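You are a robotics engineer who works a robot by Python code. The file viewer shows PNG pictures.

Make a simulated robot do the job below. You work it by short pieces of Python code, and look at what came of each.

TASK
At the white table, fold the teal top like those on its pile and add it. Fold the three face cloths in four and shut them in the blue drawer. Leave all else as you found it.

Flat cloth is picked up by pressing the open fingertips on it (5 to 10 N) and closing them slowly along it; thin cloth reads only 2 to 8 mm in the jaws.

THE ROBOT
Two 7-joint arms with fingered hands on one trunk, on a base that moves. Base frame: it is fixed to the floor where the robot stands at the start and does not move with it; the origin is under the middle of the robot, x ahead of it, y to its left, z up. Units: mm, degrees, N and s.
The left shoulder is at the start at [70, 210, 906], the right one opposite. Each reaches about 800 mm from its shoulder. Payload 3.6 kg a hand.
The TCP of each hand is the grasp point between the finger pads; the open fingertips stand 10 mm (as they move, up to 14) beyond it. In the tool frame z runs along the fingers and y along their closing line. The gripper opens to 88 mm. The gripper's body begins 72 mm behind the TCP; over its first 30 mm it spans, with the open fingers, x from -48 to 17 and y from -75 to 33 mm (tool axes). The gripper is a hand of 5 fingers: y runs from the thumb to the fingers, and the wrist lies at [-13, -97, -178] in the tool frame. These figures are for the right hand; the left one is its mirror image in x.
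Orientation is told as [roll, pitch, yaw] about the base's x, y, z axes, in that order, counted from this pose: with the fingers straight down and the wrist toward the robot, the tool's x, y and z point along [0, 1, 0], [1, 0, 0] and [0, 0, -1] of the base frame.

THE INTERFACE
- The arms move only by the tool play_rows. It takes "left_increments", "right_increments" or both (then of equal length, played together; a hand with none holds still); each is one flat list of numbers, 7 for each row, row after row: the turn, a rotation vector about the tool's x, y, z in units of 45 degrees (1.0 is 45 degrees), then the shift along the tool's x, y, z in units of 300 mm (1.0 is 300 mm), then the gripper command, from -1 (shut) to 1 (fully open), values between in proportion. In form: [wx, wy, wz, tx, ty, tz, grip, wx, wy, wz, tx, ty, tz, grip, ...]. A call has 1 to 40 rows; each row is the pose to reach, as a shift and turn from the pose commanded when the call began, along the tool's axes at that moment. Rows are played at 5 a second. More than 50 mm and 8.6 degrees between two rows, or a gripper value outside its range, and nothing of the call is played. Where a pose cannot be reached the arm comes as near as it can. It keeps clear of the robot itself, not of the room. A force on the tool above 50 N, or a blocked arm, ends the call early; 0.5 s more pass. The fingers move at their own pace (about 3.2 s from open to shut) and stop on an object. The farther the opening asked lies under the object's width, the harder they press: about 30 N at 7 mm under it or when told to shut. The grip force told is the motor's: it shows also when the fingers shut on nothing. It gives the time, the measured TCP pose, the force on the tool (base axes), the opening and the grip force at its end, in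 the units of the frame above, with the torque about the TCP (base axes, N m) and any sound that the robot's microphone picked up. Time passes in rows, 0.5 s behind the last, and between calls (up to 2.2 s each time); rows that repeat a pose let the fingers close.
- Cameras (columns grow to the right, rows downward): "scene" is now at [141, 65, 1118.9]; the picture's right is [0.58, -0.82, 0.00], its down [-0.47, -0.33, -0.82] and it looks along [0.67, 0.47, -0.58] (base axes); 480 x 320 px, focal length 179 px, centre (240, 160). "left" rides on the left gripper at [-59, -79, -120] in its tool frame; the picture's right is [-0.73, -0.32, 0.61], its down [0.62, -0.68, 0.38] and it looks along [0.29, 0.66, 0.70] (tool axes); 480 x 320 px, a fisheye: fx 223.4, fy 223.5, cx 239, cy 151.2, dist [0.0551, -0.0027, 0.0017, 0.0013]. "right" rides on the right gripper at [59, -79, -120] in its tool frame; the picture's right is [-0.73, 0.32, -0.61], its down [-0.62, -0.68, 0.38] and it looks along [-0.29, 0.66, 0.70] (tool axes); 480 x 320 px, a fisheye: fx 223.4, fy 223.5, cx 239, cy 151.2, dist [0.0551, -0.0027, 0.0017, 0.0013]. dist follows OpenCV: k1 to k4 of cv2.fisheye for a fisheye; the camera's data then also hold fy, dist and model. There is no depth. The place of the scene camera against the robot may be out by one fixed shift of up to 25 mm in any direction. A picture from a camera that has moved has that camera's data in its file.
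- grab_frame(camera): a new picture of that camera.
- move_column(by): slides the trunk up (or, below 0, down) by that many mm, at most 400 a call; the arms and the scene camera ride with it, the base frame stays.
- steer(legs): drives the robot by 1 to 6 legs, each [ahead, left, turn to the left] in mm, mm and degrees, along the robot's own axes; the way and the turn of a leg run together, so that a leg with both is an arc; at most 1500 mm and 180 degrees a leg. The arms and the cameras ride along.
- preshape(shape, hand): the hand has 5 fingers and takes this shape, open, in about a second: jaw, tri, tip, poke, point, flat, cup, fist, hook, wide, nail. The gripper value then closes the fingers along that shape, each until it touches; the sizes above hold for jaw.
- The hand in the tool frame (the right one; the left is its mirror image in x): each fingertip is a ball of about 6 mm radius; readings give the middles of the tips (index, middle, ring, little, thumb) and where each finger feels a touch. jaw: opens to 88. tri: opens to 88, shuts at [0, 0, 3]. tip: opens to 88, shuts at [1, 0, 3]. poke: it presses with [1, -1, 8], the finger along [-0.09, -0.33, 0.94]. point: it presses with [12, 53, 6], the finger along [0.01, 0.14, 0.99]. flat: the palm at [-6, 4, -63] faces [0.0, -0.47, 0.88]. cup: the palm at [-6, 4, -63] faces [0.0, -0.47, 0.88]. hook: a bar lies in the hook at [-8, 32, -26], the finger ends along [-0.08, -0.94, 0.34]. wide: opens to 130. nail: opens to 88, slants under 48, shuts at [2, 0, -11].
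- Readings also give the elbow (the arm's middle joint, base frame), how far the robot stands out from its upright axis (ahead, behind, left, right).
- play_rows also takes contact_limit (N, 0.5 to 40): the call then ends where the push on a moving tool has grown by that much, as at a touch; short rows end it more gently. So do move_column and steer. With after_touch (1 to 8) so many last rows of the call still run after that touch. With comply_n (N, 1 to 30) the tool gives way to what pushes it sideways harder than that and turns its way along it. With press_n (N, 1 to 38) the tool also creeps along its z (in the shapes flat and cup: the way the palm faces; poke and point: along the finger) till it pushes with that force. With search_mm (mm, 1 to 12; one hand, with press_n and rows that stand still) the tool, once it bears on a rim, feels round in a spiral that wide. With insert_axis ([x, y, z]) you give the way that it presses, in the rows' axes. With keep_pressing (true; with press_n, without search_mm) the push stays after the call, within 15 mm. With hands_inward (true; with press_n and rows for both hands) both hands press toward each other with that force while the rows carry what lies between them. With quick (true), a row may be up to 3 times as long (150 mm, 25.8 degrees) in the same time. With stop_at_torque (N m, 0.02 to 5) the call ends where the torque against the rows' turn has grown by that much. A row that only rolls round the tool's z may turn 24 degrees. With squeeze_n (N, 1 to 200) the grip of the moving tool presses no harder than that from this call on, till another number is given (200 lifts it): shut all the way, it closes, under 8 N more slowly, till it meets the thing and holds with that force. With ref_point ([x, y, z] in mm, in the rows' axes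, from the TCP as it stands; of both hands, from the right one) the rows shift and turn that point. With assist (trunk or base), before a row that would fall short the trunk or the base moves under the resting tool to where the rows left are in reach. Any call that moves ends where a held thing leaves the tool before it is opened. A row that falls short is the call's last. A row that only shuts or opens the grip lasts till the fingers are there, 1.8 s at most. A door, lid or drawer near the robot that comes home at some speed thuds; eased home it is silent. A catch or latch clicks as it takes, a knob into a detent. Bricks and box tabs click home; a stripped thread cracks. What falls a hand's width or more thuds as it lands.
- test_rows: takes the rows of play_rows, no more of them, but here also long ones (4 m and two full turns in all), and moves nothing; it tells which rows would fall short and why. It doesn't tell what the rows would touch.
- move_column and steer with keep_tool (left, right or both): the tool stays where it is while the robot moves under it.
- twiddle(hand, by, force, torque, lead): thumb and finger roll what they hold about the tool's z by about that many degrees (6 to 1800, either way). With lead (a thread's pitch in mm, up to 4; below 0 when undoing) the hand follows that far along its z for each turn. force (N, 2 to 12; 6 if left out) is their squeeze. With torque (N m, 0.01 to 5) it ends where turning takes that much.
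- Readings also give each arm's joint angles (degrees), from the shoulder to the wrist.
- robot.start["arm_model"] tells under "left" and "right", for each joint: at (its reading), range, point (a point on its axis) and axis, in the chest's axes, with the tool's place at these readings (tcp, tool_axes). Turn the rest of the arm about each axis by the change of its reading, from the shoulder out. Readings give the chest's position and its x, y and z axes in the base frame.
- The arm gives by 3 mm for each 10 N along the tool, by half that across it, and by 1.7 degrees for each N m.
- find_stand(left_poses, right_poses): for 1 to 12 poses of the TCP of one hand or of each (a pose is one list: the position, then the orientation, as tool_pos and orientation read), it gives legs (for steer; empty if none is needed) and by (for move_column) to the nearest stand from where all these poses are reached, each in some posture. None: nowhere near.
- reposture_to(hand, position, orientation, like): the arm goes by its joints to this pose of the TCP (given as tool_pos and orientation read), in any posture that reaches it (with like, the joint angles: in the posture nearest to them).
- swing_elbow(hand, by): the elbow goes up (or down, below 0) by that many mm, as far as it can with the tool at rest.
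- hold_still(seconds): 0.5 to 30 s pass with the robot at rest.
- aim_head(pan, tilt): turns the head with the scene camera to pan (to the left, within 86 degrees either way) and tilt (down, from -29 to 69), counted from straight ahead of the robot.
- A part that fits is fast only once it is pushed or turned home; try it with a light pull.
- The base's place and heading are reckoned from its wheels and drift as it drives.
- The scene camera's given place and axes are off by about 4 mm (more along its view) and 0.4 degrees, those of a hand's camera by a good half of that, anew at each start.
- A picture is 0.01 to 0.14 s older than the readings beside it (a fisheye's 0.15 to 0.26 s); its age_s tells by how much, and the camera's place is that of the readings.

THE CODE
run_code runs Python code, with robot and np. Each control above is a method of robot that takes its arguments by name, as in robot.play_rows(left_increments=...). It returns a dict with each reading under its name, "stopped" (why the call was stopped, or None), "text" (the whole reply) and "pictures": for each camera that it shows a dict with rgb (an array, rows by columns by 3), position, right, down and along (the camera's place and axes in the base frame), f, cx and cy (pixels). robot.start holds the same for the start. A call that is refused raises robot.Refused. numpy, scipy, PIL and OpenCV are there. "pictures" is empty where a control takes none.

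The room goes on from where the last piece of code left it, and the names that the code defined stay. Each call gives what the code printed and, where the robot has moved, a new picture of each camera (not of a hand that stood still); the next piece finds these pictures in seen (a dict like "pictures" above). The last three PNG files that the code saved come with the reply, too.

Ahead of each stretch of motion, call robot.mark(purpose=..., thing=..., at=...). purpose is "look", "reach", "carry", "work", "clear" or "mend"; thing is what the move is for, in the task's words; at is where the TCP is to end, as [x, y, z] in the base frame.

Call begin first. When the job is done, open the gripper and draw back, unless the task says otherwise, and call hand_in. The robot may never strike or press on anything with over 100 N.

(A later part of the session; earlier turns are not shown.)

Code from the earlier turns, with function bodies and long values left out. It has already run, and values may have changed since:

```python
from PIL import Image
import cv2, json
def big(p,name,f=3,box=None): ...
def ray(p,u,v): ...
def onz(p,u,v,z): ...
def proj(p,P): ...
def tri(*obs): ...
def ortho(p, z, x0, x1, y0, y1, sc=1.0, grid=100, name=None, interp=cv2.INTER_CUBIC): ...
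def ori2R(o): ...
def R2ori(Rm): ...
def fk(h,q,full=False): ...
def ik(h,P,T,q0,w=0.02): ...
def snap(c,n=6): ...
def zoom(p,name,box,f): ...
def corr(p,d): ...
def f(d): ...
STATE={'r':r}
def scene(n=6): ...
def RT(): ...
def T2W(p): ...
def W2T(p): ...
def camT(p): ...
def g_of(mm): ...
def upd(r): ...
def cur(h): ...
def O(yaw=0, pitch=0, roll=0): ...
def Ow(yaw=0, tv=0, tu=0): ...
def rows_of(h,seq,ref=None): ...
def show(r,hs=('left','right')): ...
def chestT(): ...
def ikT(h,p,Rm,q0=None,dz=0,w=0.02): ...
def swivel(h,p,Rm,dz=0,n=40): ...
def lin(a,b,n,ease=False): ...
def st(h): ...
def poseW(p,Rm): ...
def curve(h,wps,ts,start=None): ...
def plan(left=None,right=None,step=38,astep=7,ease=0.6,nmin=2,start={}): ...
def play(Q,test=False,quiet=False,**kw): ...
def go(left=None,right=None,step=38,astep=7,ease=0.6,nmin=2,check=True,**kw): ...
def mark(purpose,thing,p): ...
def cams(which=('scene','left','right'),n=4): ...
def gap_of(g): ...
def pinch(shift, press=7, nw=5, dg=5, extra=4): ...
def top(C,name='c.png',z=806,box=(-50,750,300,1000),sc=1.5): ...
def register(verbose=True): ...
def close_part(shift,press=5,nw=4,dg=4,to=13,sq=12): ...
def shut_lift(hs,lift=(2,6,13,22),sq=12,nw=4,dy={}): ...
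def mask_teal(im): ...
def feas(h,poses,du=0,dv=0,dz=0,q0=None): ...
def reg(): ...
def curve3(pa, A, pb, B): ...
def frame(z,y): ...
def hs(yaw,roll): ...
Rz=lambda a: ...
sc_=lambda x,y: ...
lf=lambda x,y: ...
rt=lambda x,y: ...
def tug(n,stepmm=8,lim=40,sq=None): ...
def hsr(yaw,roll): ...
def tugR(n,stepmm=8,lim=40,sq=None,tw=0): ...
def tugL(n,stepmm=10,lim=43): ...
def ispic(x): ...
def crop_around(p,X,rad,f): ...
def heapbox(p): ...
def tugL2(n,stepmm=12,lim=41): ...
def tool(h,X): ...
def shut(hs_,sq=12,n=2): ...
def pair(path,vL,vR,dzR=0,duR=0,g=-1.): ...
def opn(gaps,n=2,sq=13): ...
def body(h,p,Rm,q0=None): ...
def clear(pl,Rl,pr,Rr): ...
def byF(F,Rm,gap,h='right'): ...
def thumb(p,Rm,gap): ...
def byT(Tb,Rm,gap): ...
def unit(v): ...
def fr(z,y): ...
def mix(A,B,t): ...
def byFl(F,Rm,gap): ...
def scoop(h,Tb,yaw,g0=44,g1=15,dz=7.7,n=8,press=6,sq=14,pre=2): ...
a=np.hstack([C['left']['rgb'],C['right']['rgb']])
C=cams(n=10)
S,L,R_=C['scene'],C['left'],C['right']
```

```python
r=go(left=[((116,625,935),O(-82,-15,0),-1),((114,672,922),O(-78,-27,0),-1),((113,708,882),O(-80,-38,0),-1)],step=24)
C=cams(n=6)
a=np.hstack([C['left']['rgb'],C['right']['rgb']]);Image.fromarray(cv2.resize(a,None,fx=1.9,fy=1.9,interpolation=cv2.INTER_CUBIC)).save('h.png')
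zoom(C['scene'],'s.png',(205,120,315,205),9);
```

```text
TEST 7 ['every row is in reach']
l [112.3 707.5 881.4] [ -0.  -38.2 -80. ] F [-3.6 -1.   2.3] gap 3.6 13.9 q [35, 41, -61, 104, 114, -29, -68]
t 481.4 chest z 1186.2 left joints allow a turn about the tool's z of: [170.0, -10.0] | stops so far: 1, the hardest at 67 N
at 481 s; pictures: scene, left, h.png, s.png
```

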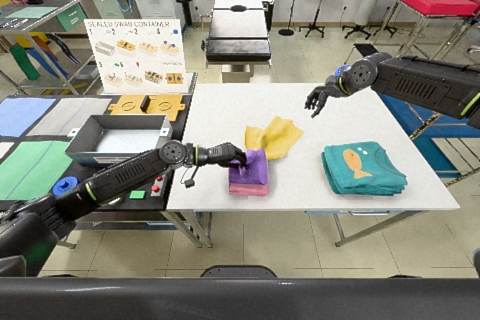

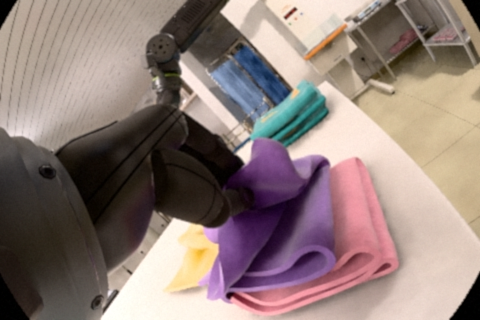

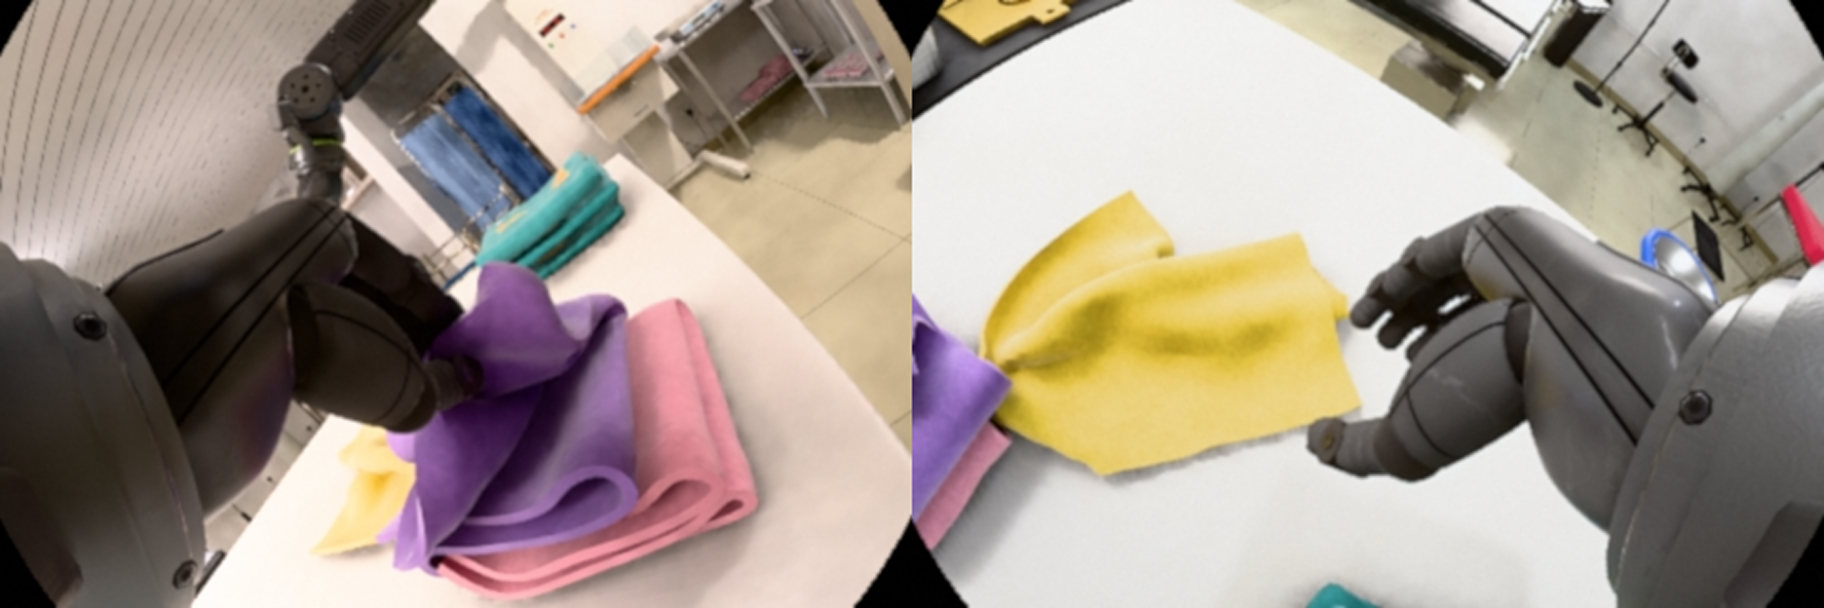

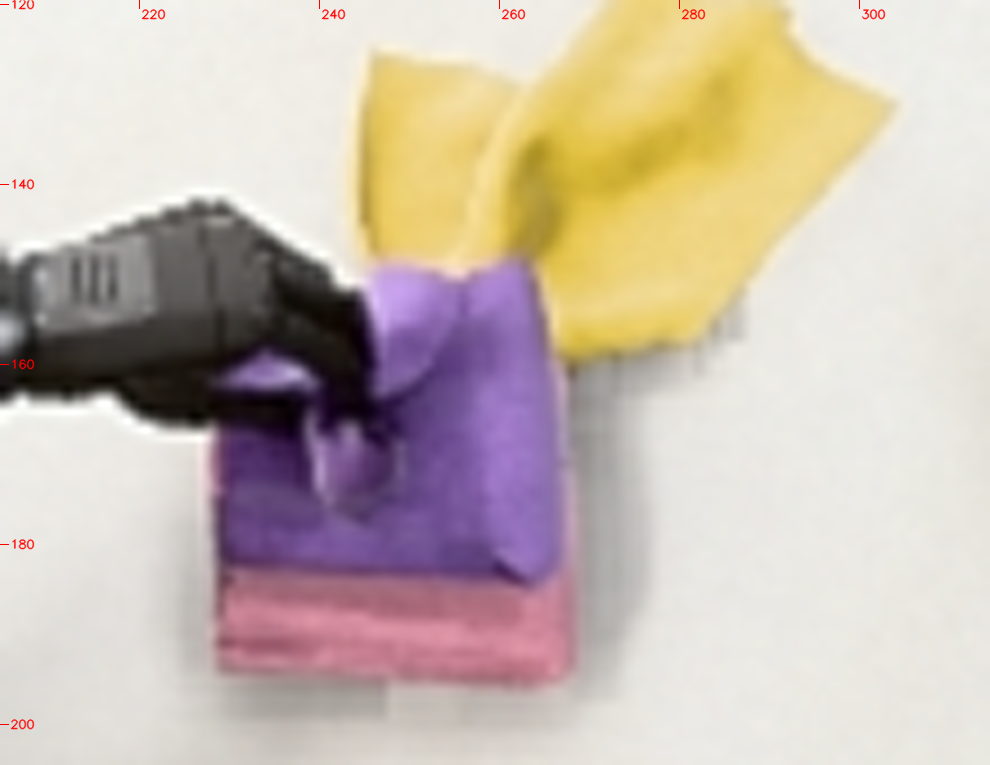

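```python
mark('clear','purple face cloth',(150,800,930))
r=go(left=[((113,713,876),O(-80,-38,0),-1)],step=8,check=False,quiet=True)
opn({'left':24},n=1)
r=go(left=[((114,740,877),O(-80,-38,0),g_of(26)),((120,775,888),O(-80,-34,0),g_of(30)),((150,795,935),O(-66,-18,0),g_of(40))],step=22)
C=cams(n=6)
a=np.hstack([C['left']['rgb'],C['right']['rgb']]);Image.fromarray(cv2.resize(a,None,fx=1.9,fy=1.9,interpolation=cv2.INTER_CUBIC)).save('h.png')
zoom(C['scene'],'s.png',(205,110,315,205),9);
```

```text
left 23.0 [[-5.5, 17.4, 2.5], [9.7, 17.2, 5.0], [24.0, 18.9, 0.0], [35.8, 19.7, -10.2], [0.0, -19.1, 2.1]]
TEST 7 ['every row is in reach']
l [149.9 796.1 934.3] [ -0.1 -18.  -65.9] F [-2.  -0.   0.6] gap 38.9 0.0 q [57, 55, -71, 115, 83, -36, -16]
t 485.3 chest z 1186.0 left joints allow a turn about the tool's z of: [160.0, -70.0] | stops so far: 1, the hardest at 67 N
at 485 s; pictures: scene, left, h.png, s.png
```

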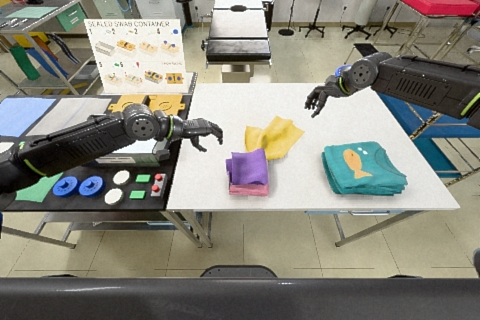

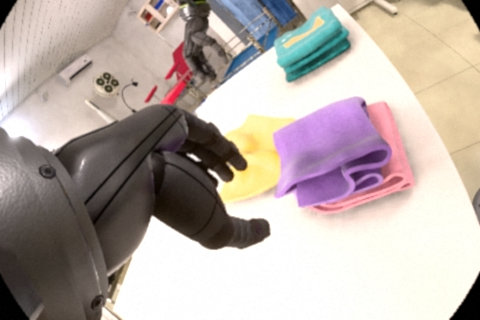

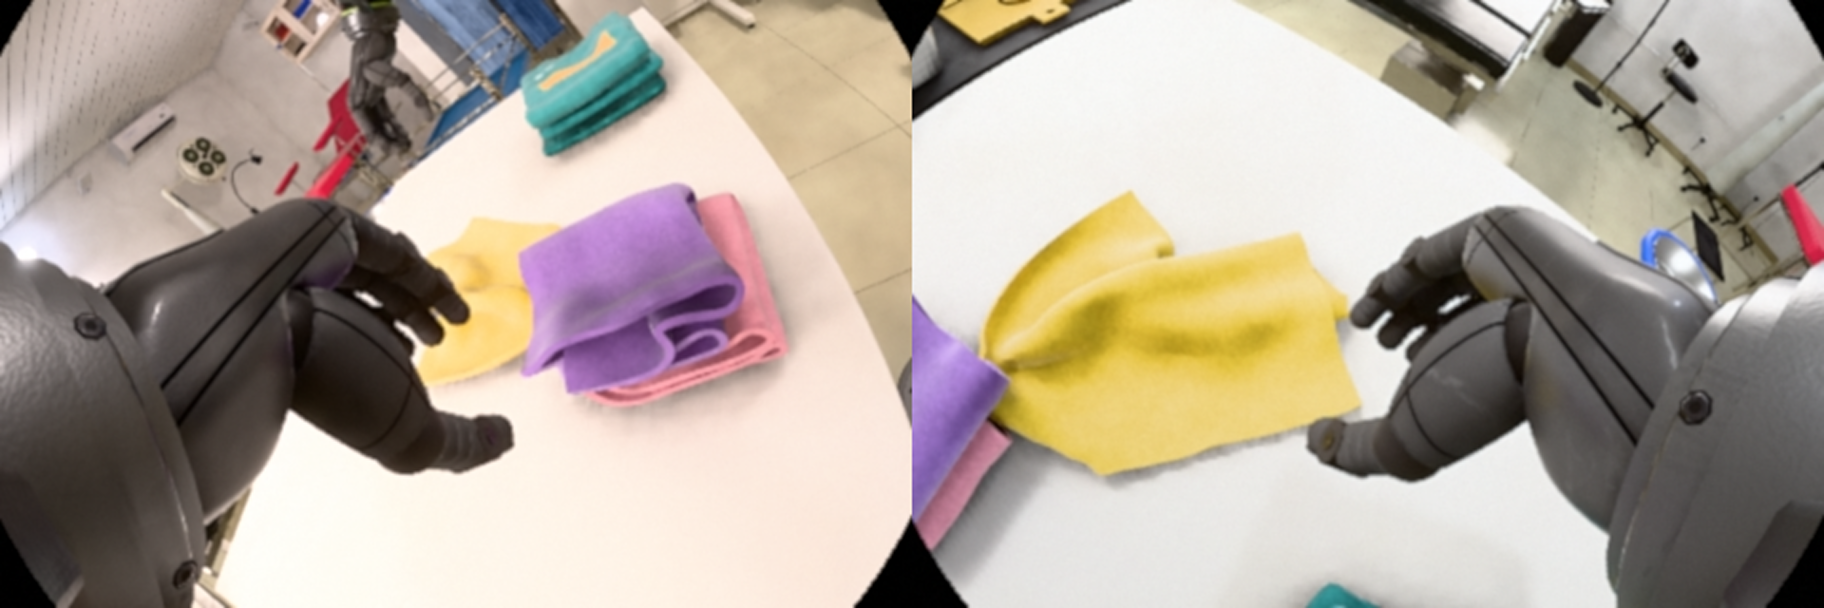

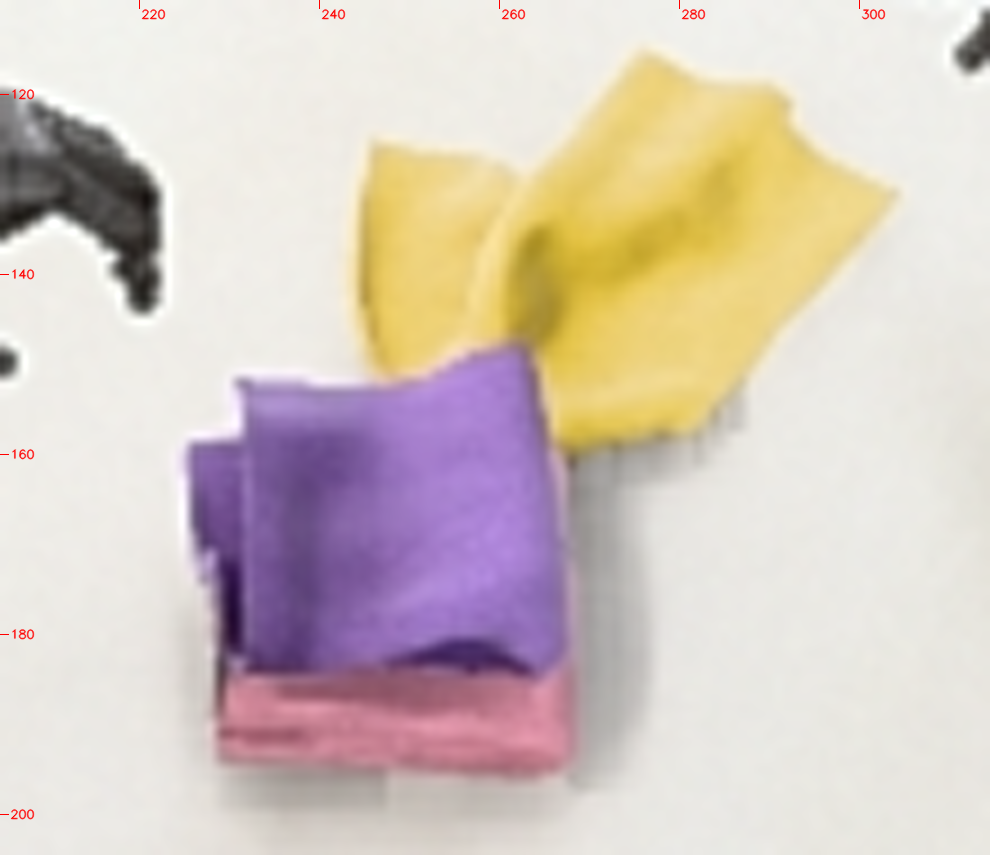

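```python
C=cams(n=10);S,L,R_=C['scene'],C['left'],C['right']
zoom(L,'b.png',(260,85,425,225),6);zoom(R_,'a.png',(0,90,260,270),4)
print('B',tri((S,231,151.7),(L,275,197)))
print('D',tri((S,225.3,158.5),(L,298.5,206.5)))
print('top nl',tri((S,232,183),(L,391,155)))
print('top nr',tri((S,267,180),(L,362,98)),'top fr',tri((S,263,148),(L,275,132),(R_,51,196)))
print('pink nl',tri((S,228.5,194),(L,414,185)))
top(C,'c.png',z=803,box=(0,480,400,830),sc=2.2)
```

```text
B (array([192.9, 740.4, 847.8]), [0.2, 0.2])
D (array([162.4, 759.6, 846.4]), [0.9, 0.9])
top nl (array([ 62.1, 734.8, 849. ]), [3.6, 3.6])
top nr (array([ 75. , 621.6, 839.1]), [6.7, 6.7]) top fr (array([208.3, 622. , 847.4]), [2.6, 2.0, 1.2])
pink nl (array([ 48.3, 746.7, 801.8]), [1.0, 1.0])
at 485 s; pictures: b.png, a.png, c.png
```

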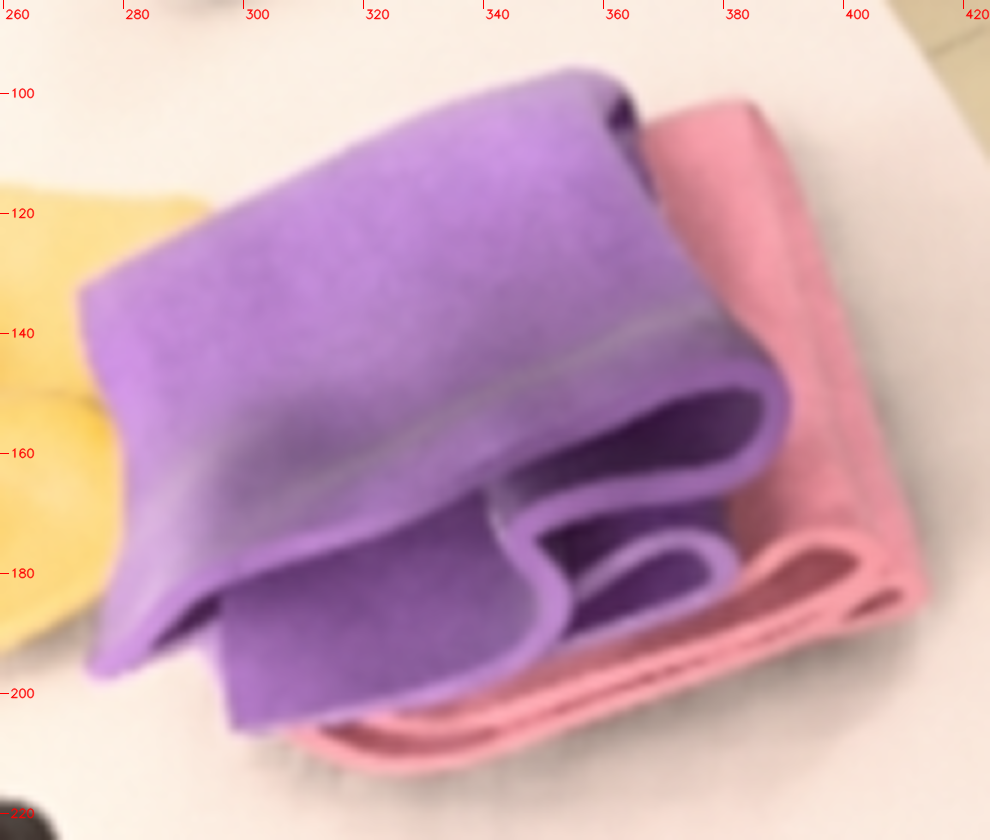

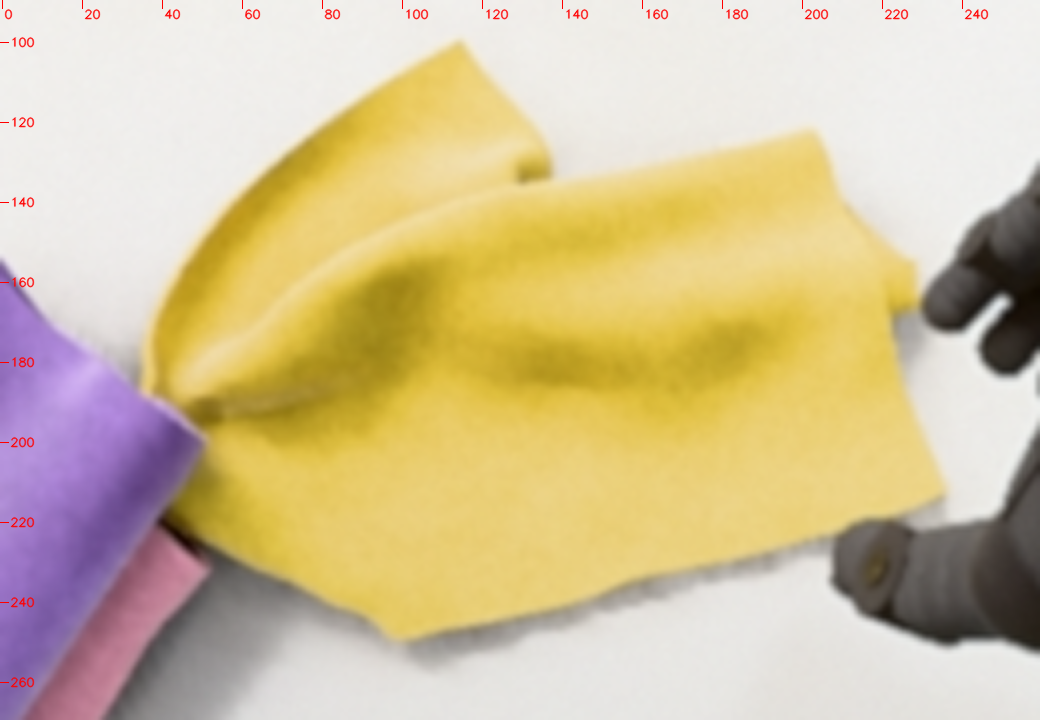

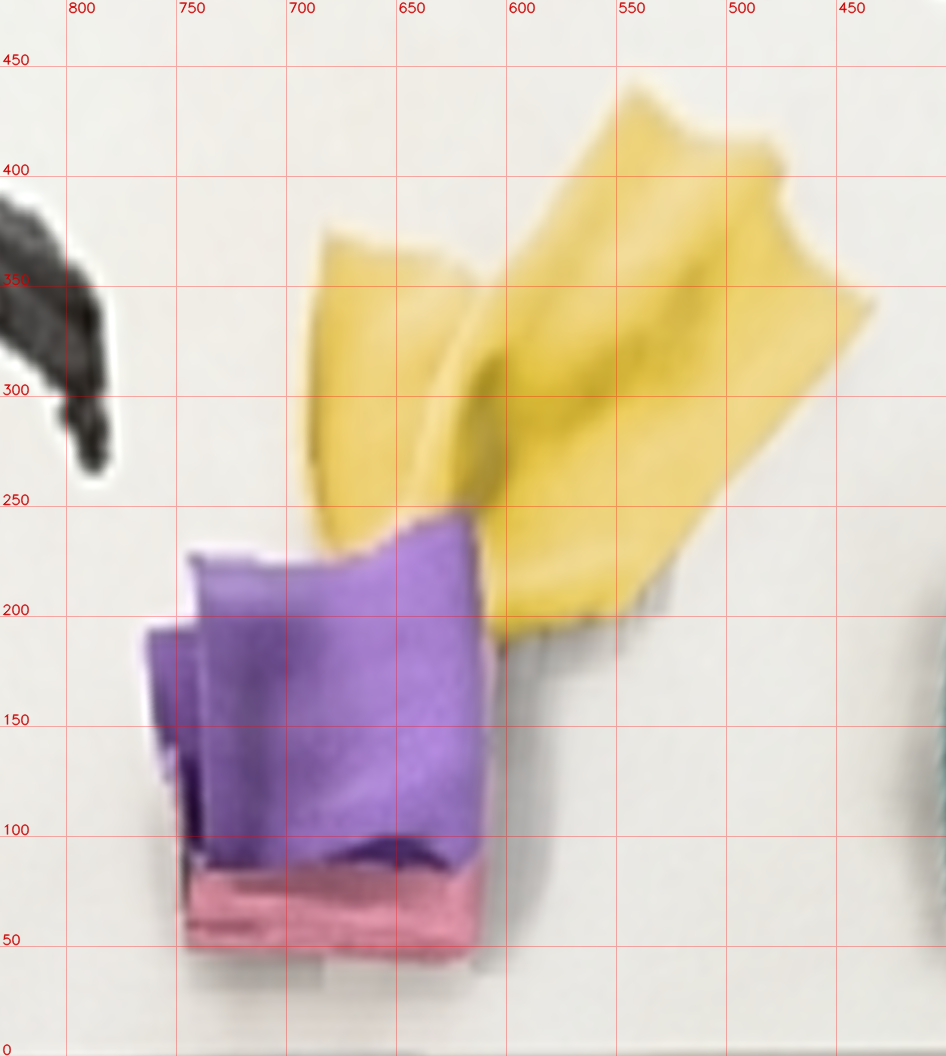

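```python
for du,dv in ((100,-80),(120,-80),(120,-110),(135,-60),(135,-110)):
    print(du,dv,[feas('left',[((380,600,900),O(-60,0,0)),((426,546,850),O(y,0,0)),((426,546,810),O(y,0,0))],du=du,dv=dv)[-1] for y in (-70,-85,-100)],
      feas('right',[((340,452,850),O(5,0,0)),((340,452,810),O(5,0,0))],du=du,dv=dv))
```

```text
100 -80 [(16, 4, 11, 8), (28, 7, 11, 9), (40, 10, 11, 9)] [(0, 0, 99, 29), (0, 0, 95, 32)]
120 -80 [(6, 1, 11, 8), (17, 4, 11, 8), (29, 8, 11, 8)] [(0, 0, 104, 27), (0, 0, 100, 30)]
120 -110 [(0, 0, 13, 11), (12, 3, 11, 9), (24, 7, 11, 9)] [(0, 0, 104, 24), (0, 0, 99, 27)]
135 -60 [(2, 0, 11, 6), (14, 3, 11, 6), (26, 7, 11, 6)] [(0, 0, 108, 27), (0, 0, 103, 31)]
135 -110 [(0, 0, 35, 22), (5, 1, 11, 9), (17, 5, 11, 9)] [(0, 0, 107, 22), (0, 0, 103, 25)]
at 485 s; pictures: none, as the robot has not moved
```

```python
du,dv=19,-69
path=[(190,1085,35,0),(150,1070,35,0),(110,1030,36,3),(60,970,36,8),(170,890,20,12)]
print(feas('left',[((u,845,z-20),O(-6,p,-ro)) for u,z,ro,p in path],du=du,dv=dv))
print(feas('right',[((u,630,z),O(6,p,ro)) for u,z,ro,p in path],du=du,dv=dv))
print(feas('left',[((330,700,880),O(-45,-12,0)),((375,655,817),O(-45,-12,0)),((335,645,810),O(-75,0,0)),((350,650,810),O(-70,0,0))],du=du,dv=dv))
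print(feas('right',[((342,452,810),O(3,0,0)),((140,700,930),O(60,0,0)),((135,820,815),O(87,10,0))],du=du,dv=dv))
mark('reach','yellow face cloth',(342,452,810))
r=upd(robot.steer(legs=[[du,dv,0]]));reg()
r=go(right=[((335,425,905),O(4,3,8),g_of(44)),((345,446,850),O(3,0,0),g_of(44))],left=[((250,720,925),O(-55,-15,0),g_of(42)),((335,690,875),O(-45,-12,0),g_of(42))],step=30)
C=cams(n=6);S,L,R_=C['scene'],C['left'],C['right']
zoom(R_,'a.png',(0,60,280,300),4);zoom(L,'b.png',(190,40,480,300),3.6);top(C,'c.png',z=803,box=(0,480,400,830),sc=2.2)
```

```text
[(0, 0, 117, 26), (0, 0, 126, 17), (0, 0, 132, 11), (0, 0, 137, 6), (0, 0, 111, 31)]
[(0, 0, 119, 24), (0, 0, 128, 15), (0, 0, 136, 7), (0, 0, 141, 2), (0, 0, 110, 25)]
[(0, 0, 75, 43), (0, 0, 43, 32), (1, 0, 11, 9), (4, 1, 11, 9)]
[(0, 0, 70, 41), (0, 0, 110, 33), (0, 0, 68, 18)]
{'front': (40, np.float64(2.4)), 'back': (25, np.float64(7.4)), 'left': (26, np.float64(3.1)), 'right': (39, np.float64(2.4))}
shift [-2.1 -0.2] -0.27
chest [-306.3  650.3 1186. ]
TEST 7 ['every row is in reach']
l [335.2 689.2 875.1] [ -0.2 -12.  -45.1] F [-1.1  0.5 -0.2] gap 40.7 0.0 q [63, 26, -74, 73, 68, -37, -3]
r [345.5 445.8 849.9] [0.1 0.2 3.3] F [ 0.3 -0.2 -1.3] gap 43.0 0.0 q [85, 36, -112, 75, 58, -39, 59]
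t 489.0 chest z 1184.8 left joints allow a turn about the tool's z of: [50.0, -130.0] | right joints allow a turn about the tool's z of: [90.0, -10.0] | stops so far: 1, the hardest at 67 N
at 489 s; pictures: scene, right, left, a.png, b.png, c.png
```

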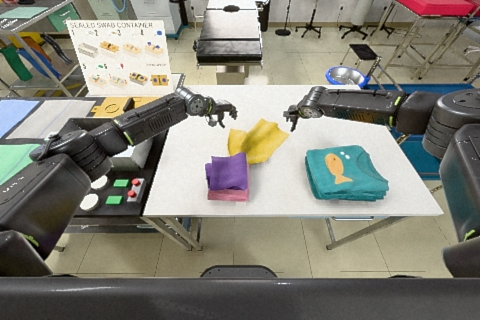

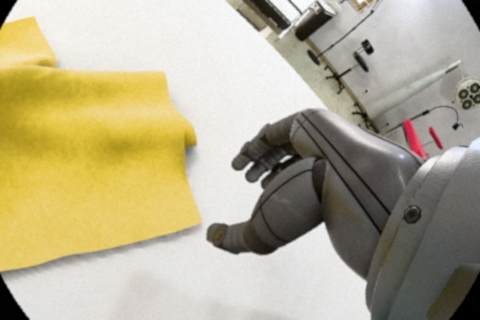

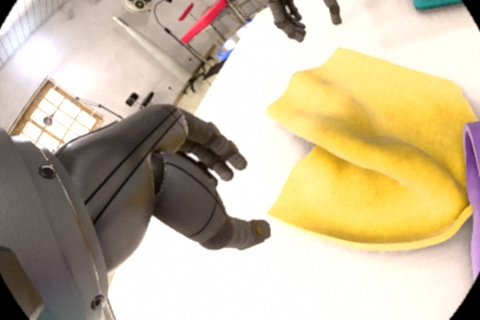

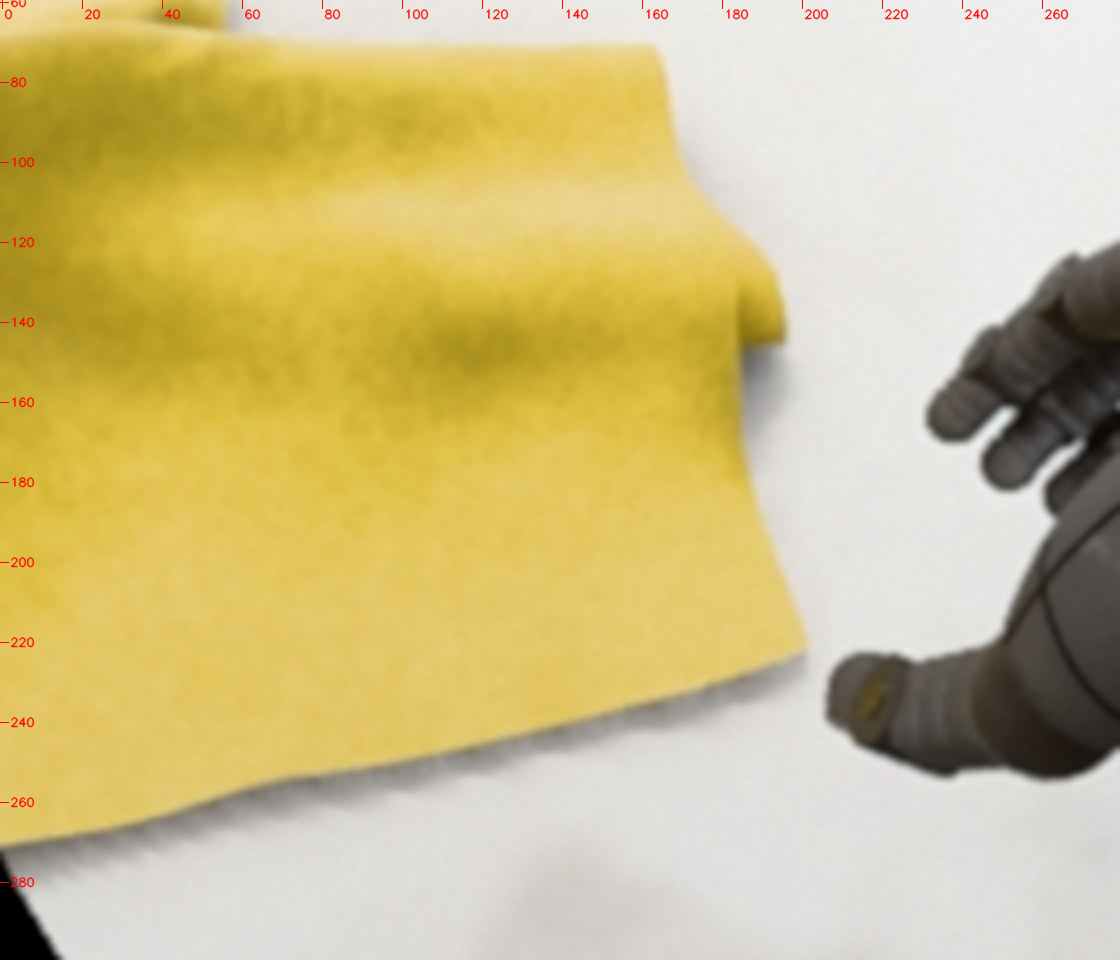

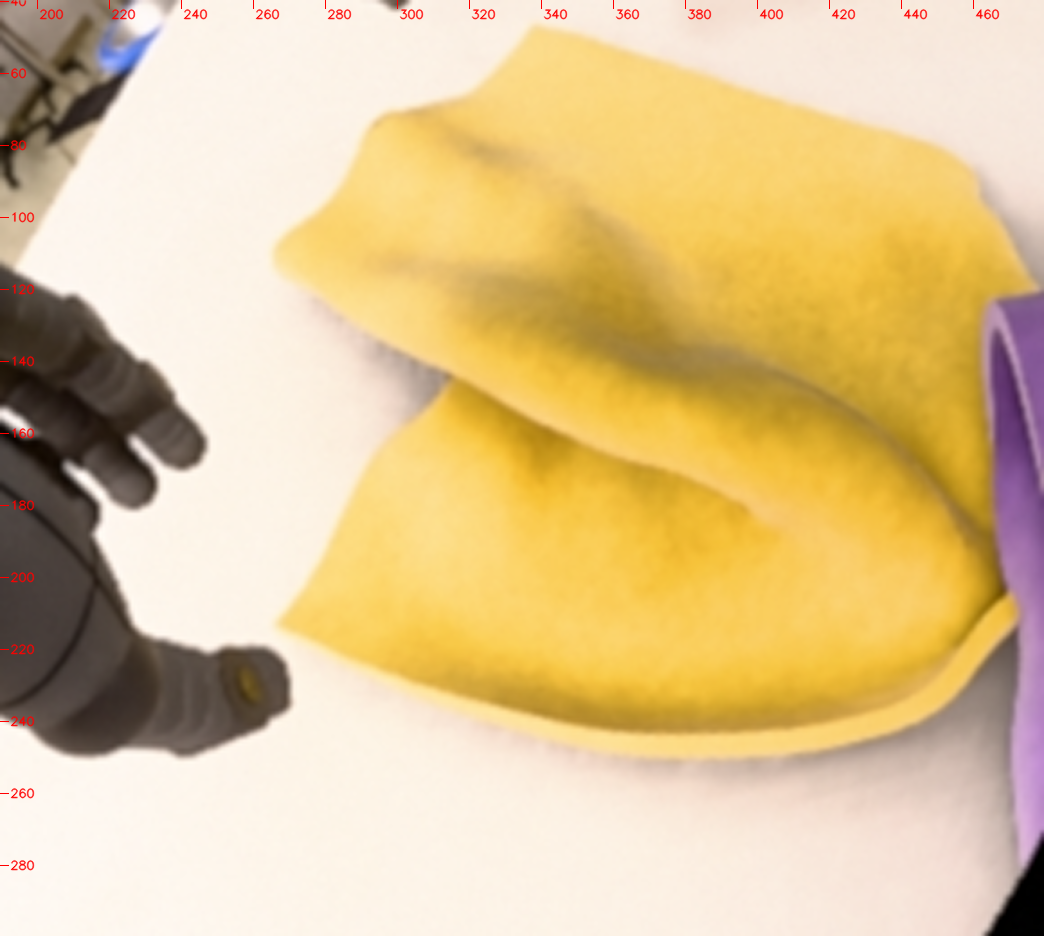

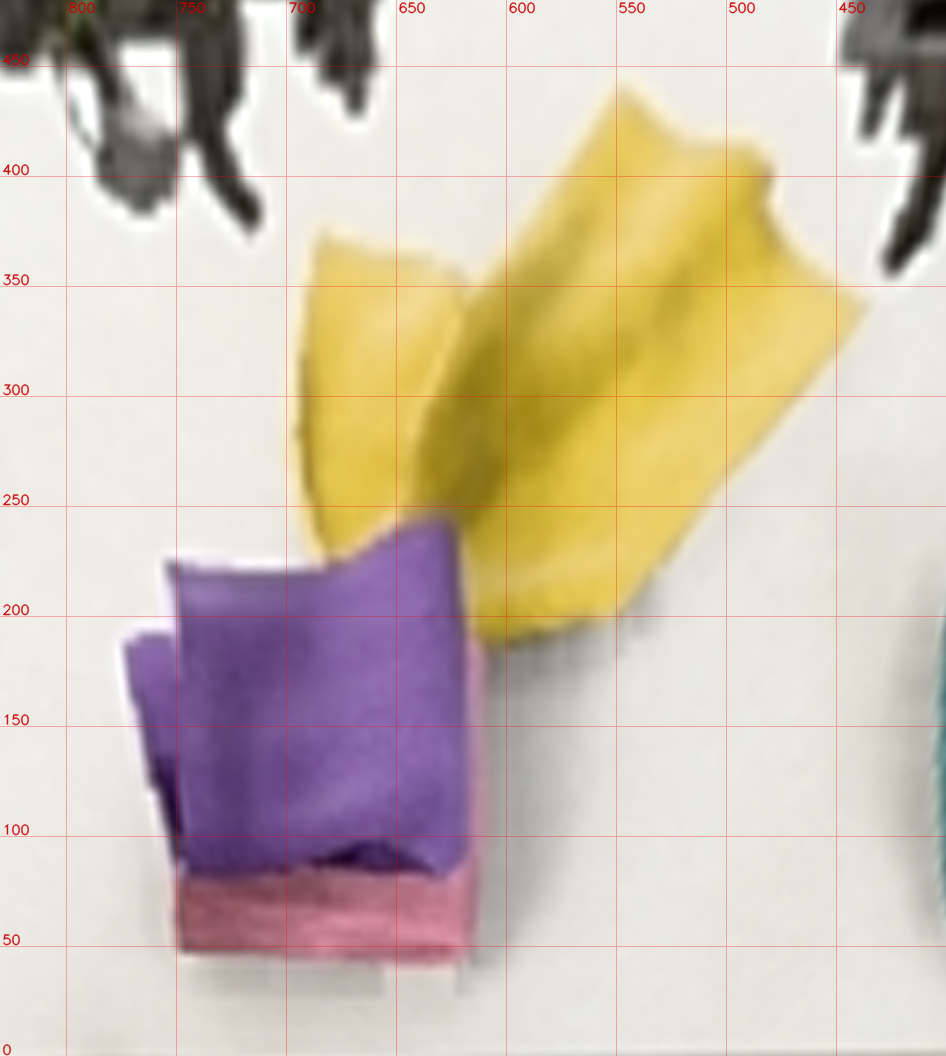

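```python
X=tri((R_,201,222),(L,338,46.5));print('C3',X)
tip=X[0]
for x in curve3(R_,[(170,231),(140,240)],L,[(338,46.5),(370,56),(400,66),(440,79)]): print('e0',x)
for x in curve3(R_,[(193,198),(186,173)],L,[(338,46.5),(330,56),(320,66),(300,71)]): print('e2',x)
print('C1',tri((L,266,213),(R_,36,17)),onz(L,266,213,803),onz(L,292,167,803),onz(L,310,233,806))
print('fold tip',tri((L,266,110),(R_,163,71)))
```

```text
C3 (array([336.6, 438.4, 806.3]), [2.4, 2.4])
e0 (array([313.6, 455.2, 801.7]), 0.1)
e0 (array([294.2, 470.5, 800.9]), 0.2)
e2 (array([345.5, 455.5, 808.9]), 0.1)
e2 (array([360.3, 471.9, 807.2]), 0.1)
C1 (array([370.5, 685.1, 805.8]), [1.0, 1.0]) [374.2 684.5 803. ] [361.9 630.3 803. ] [316.7 694.  806. ]
fold tip (array([422.7, 551.7, 816.7]), [1.0, 1.0])
at 489 s; pictures: none, as the robot has not moved
```

```python
tip=onz(R_,201,222,803);ea=onz(R_,160,234,803);eb=onz(R_,190,190,804)
d1=unit((ea-tip)[:2]);d2=unit((eb-tip)[:2]);b=unit(d1+d2);yaw=np.degrees(np.arctan2(b[1],b[0]))-90
P=tip[:2]+b*20.5;print(tip,yaw,P,np.degrees(np.arccos(d1@d2)))
r=go(right=[((P[0]+1,P[1]-1,826),O(yaw,0,0),g_of(44)),((P[0],P[1],812),O(yaw,0,0),g_of(44))],step=14)
r=close_part({'right':0},press=5,nw=3,dg=5,to=13,sq=13)
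C=cams(('right',),n=3);zoom(C['right'],'a.png',(100,110,320,310),4);
```

```text
[335.5 437.  803. ] 7.268053395570462 [332.9 457.3] 85.99462776644786
TEST 4 ['every row is in reach']
r [333.2 456.7 811.4] [ 0.1 -0.1  7.1] F [ 0.   0.1 -0.9] gap 42.8 0.1 q [81, 35, -112, 74, 53, -35, 60]
t 490.2 chest z 1184.8 right joints allow a turn about the tool's z of: [90.0, -10.0] | stops so far: 1, the hardest at 67 N
r [334.  457.1 809.3] [ 0.1 -0.4  7.1] F [ 2.2 -0.4  7.2] gap 11.2 1.1 q [80, 35, -112, 74, 53, -34, 60]
t 494.3 chest z 1184.9 left_mean force: [-0.97, 0.02, -0.06] | right_mean force: [1.29, 0.16, 4.49] | right_touch: [[8.0, 11.5, 8.6], [-6.0, 9.0, 8.4], -, -, -] | right joints allow a turn about the tool's z of: [90.0, -10.0] | stops so far: 1, the hardest at 67 N
[[4.6, 9.2, 3.1], [-8.7, 11.0, 3.2], [-23.0, 6.6, 0.2], [-36.3, 7.8, -9.8], [0.4, -7.9, 0.7]]
at 494 s; pictures: scene, right, a.png
```

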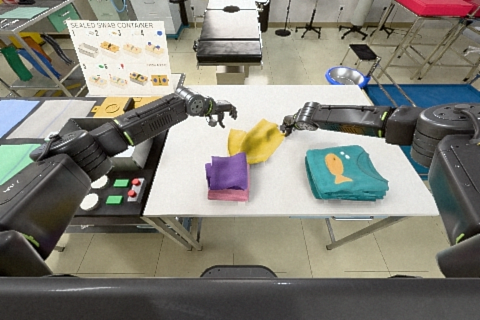

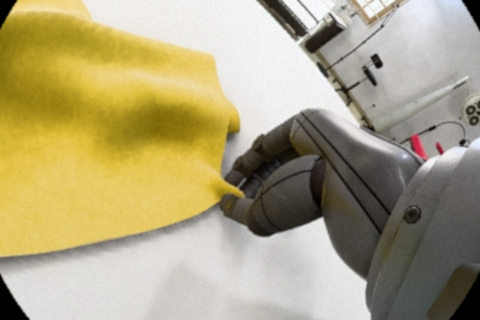

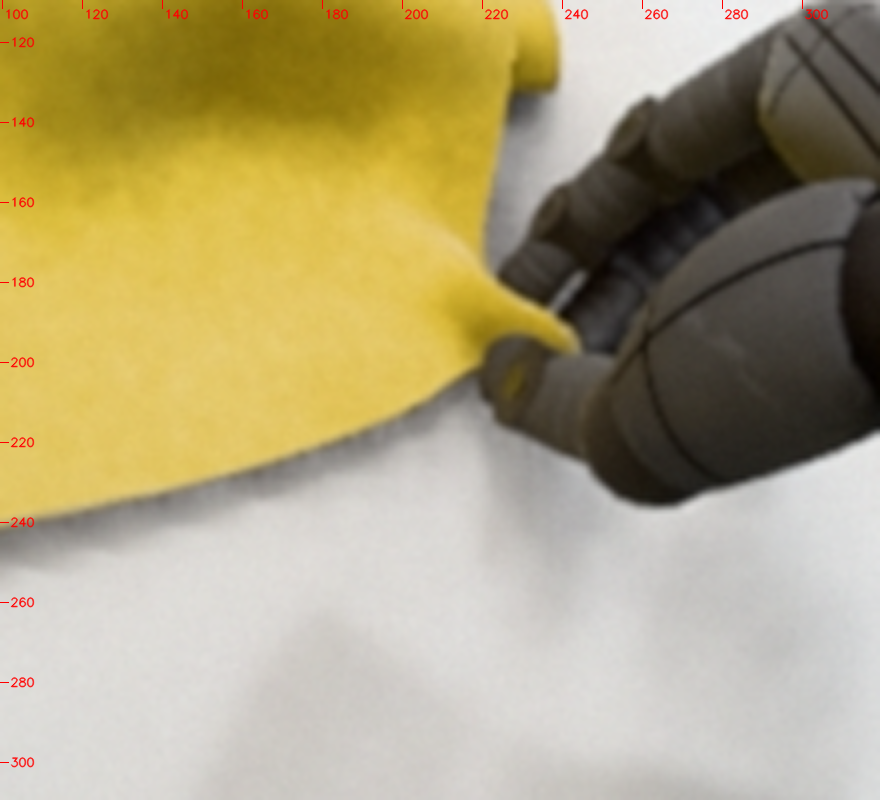

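```python
r=shut_lift(['right'],lift=(2,8,18,30),sq=13,nw=3)
C=cams(('right','left'),n=3);zoom(C['right'],'a.png',(100,110,320,310),4);zoom(C['left'],'b.png',(250,0,400,120),6);
```

```text
r [332.8 457.2 835.1] [ 0.1 -0.1  7.1] F [ 0.5 -0.1 -1.4] gap 8.1 12.8 q [83, 37, -111, 78, 55, -37, 58]
t 496.4 chest z 1184.8 right joints allow a turn about the tool's z of: [90.0, -10.0] | stops so far: 1, the hardest at 67 N
[[3.6, 9.7, 3.1], [-10.0, 8.9, 2.2], [-23.7, 5.1, 0.0], [-35.9, 6.6, -10.2], [-0.1, -3.5, 0.5]]
at 496 s; pictures: scene, right, a.png, b.png
```

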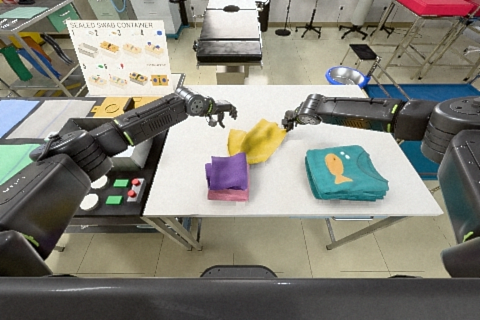

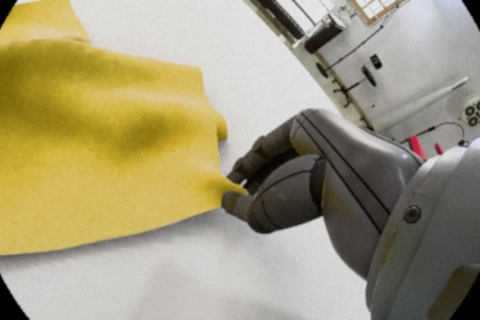

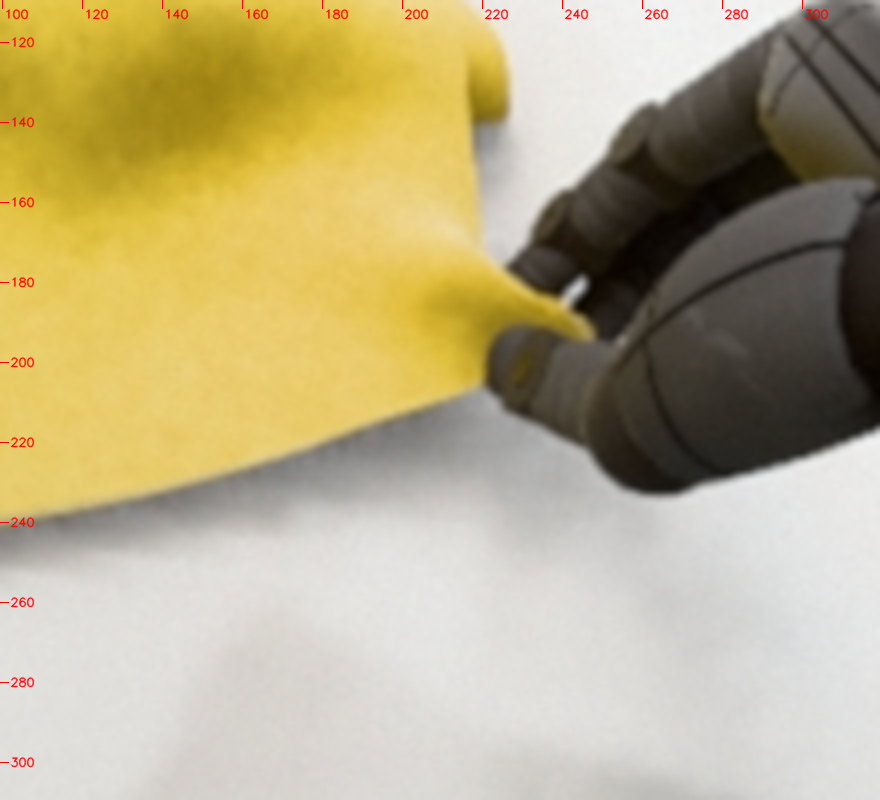

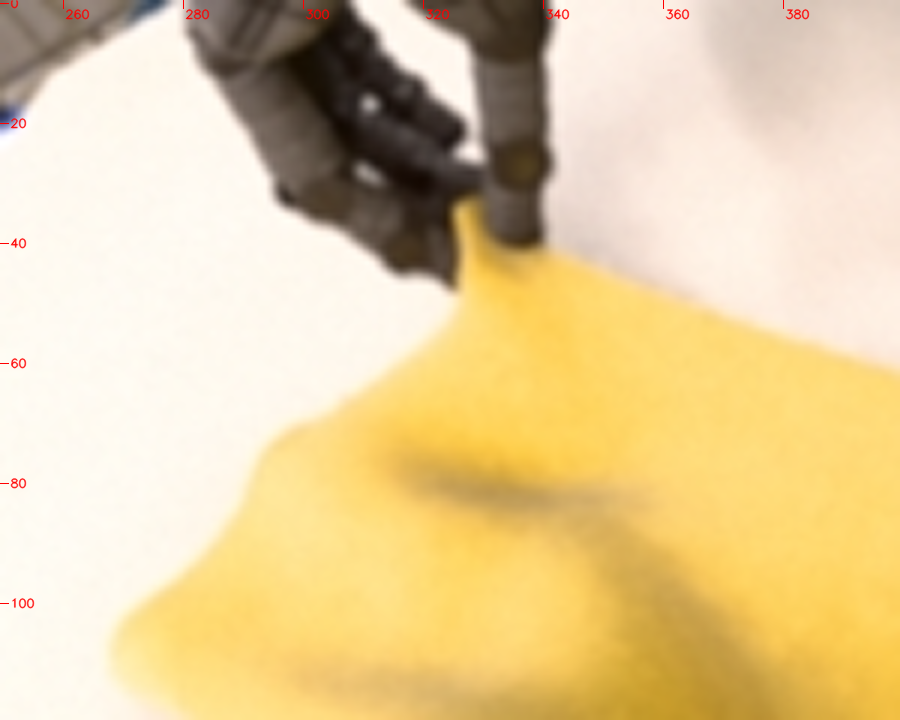

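```python
mark('work','yellow face cloth',(310,545,985))
Rd=O(-48,-12,0)
Lw=[(byT((352,671,830),Rd,42),Rd,g_of(42)),(byT((354,670,812),Rd,42),Rd,g_of(42))]
Rw=[((330,480,890),O(7,0,8),-1),((312,535,975),O(7,0,18),-1)]
for a,b in zip(Lw,Rw): print(clear(a[0],a[1],b[0],b[1])[:4])
r=go(left=Lw,right=Rw,step=26)
C=cams(n=5);S,L,R_=C['scene'],C['left'],C['right']
a=np.hstack([L['rgb'],R_['rgb']]);Image.fromarray(cv2.resize(a,None,fx=1.9,fy=1.9,interpolation=cv2.INTER_CUBIC)).save('h.png')
zoom(S,'s.png',(180,75,330,210),7);
```

```text
(124, (3, 0), 0, 0)
(105, (6, 0), 0, 0)
TEST 7 ['every row is in reach']
l [371.4 650.2 819.6] [ -0.  -12.  -47.7] F [-0.5  0.1  0. ] gap 40.9 0.0 q [61, 9, -70, 43, 83, -33, -30]
r [311.4 535.  974.7] [17.7  0.1  6.8] F [ 0.9 -0.2 -1.5] gap 5.8 12.9 q [94, 41, -104, 91, 73, -42, 59]
t 499.2 chest z 1185.0 left joints allow a turn about the tool's z of: [0.0, 0.0] | right joints allow a turn about the tool's z of: [100.0, -90.0] | stops so far: 1, the hardest at 67 N
at 499 s; pictures: scene, right, left, h.png, s.png
```

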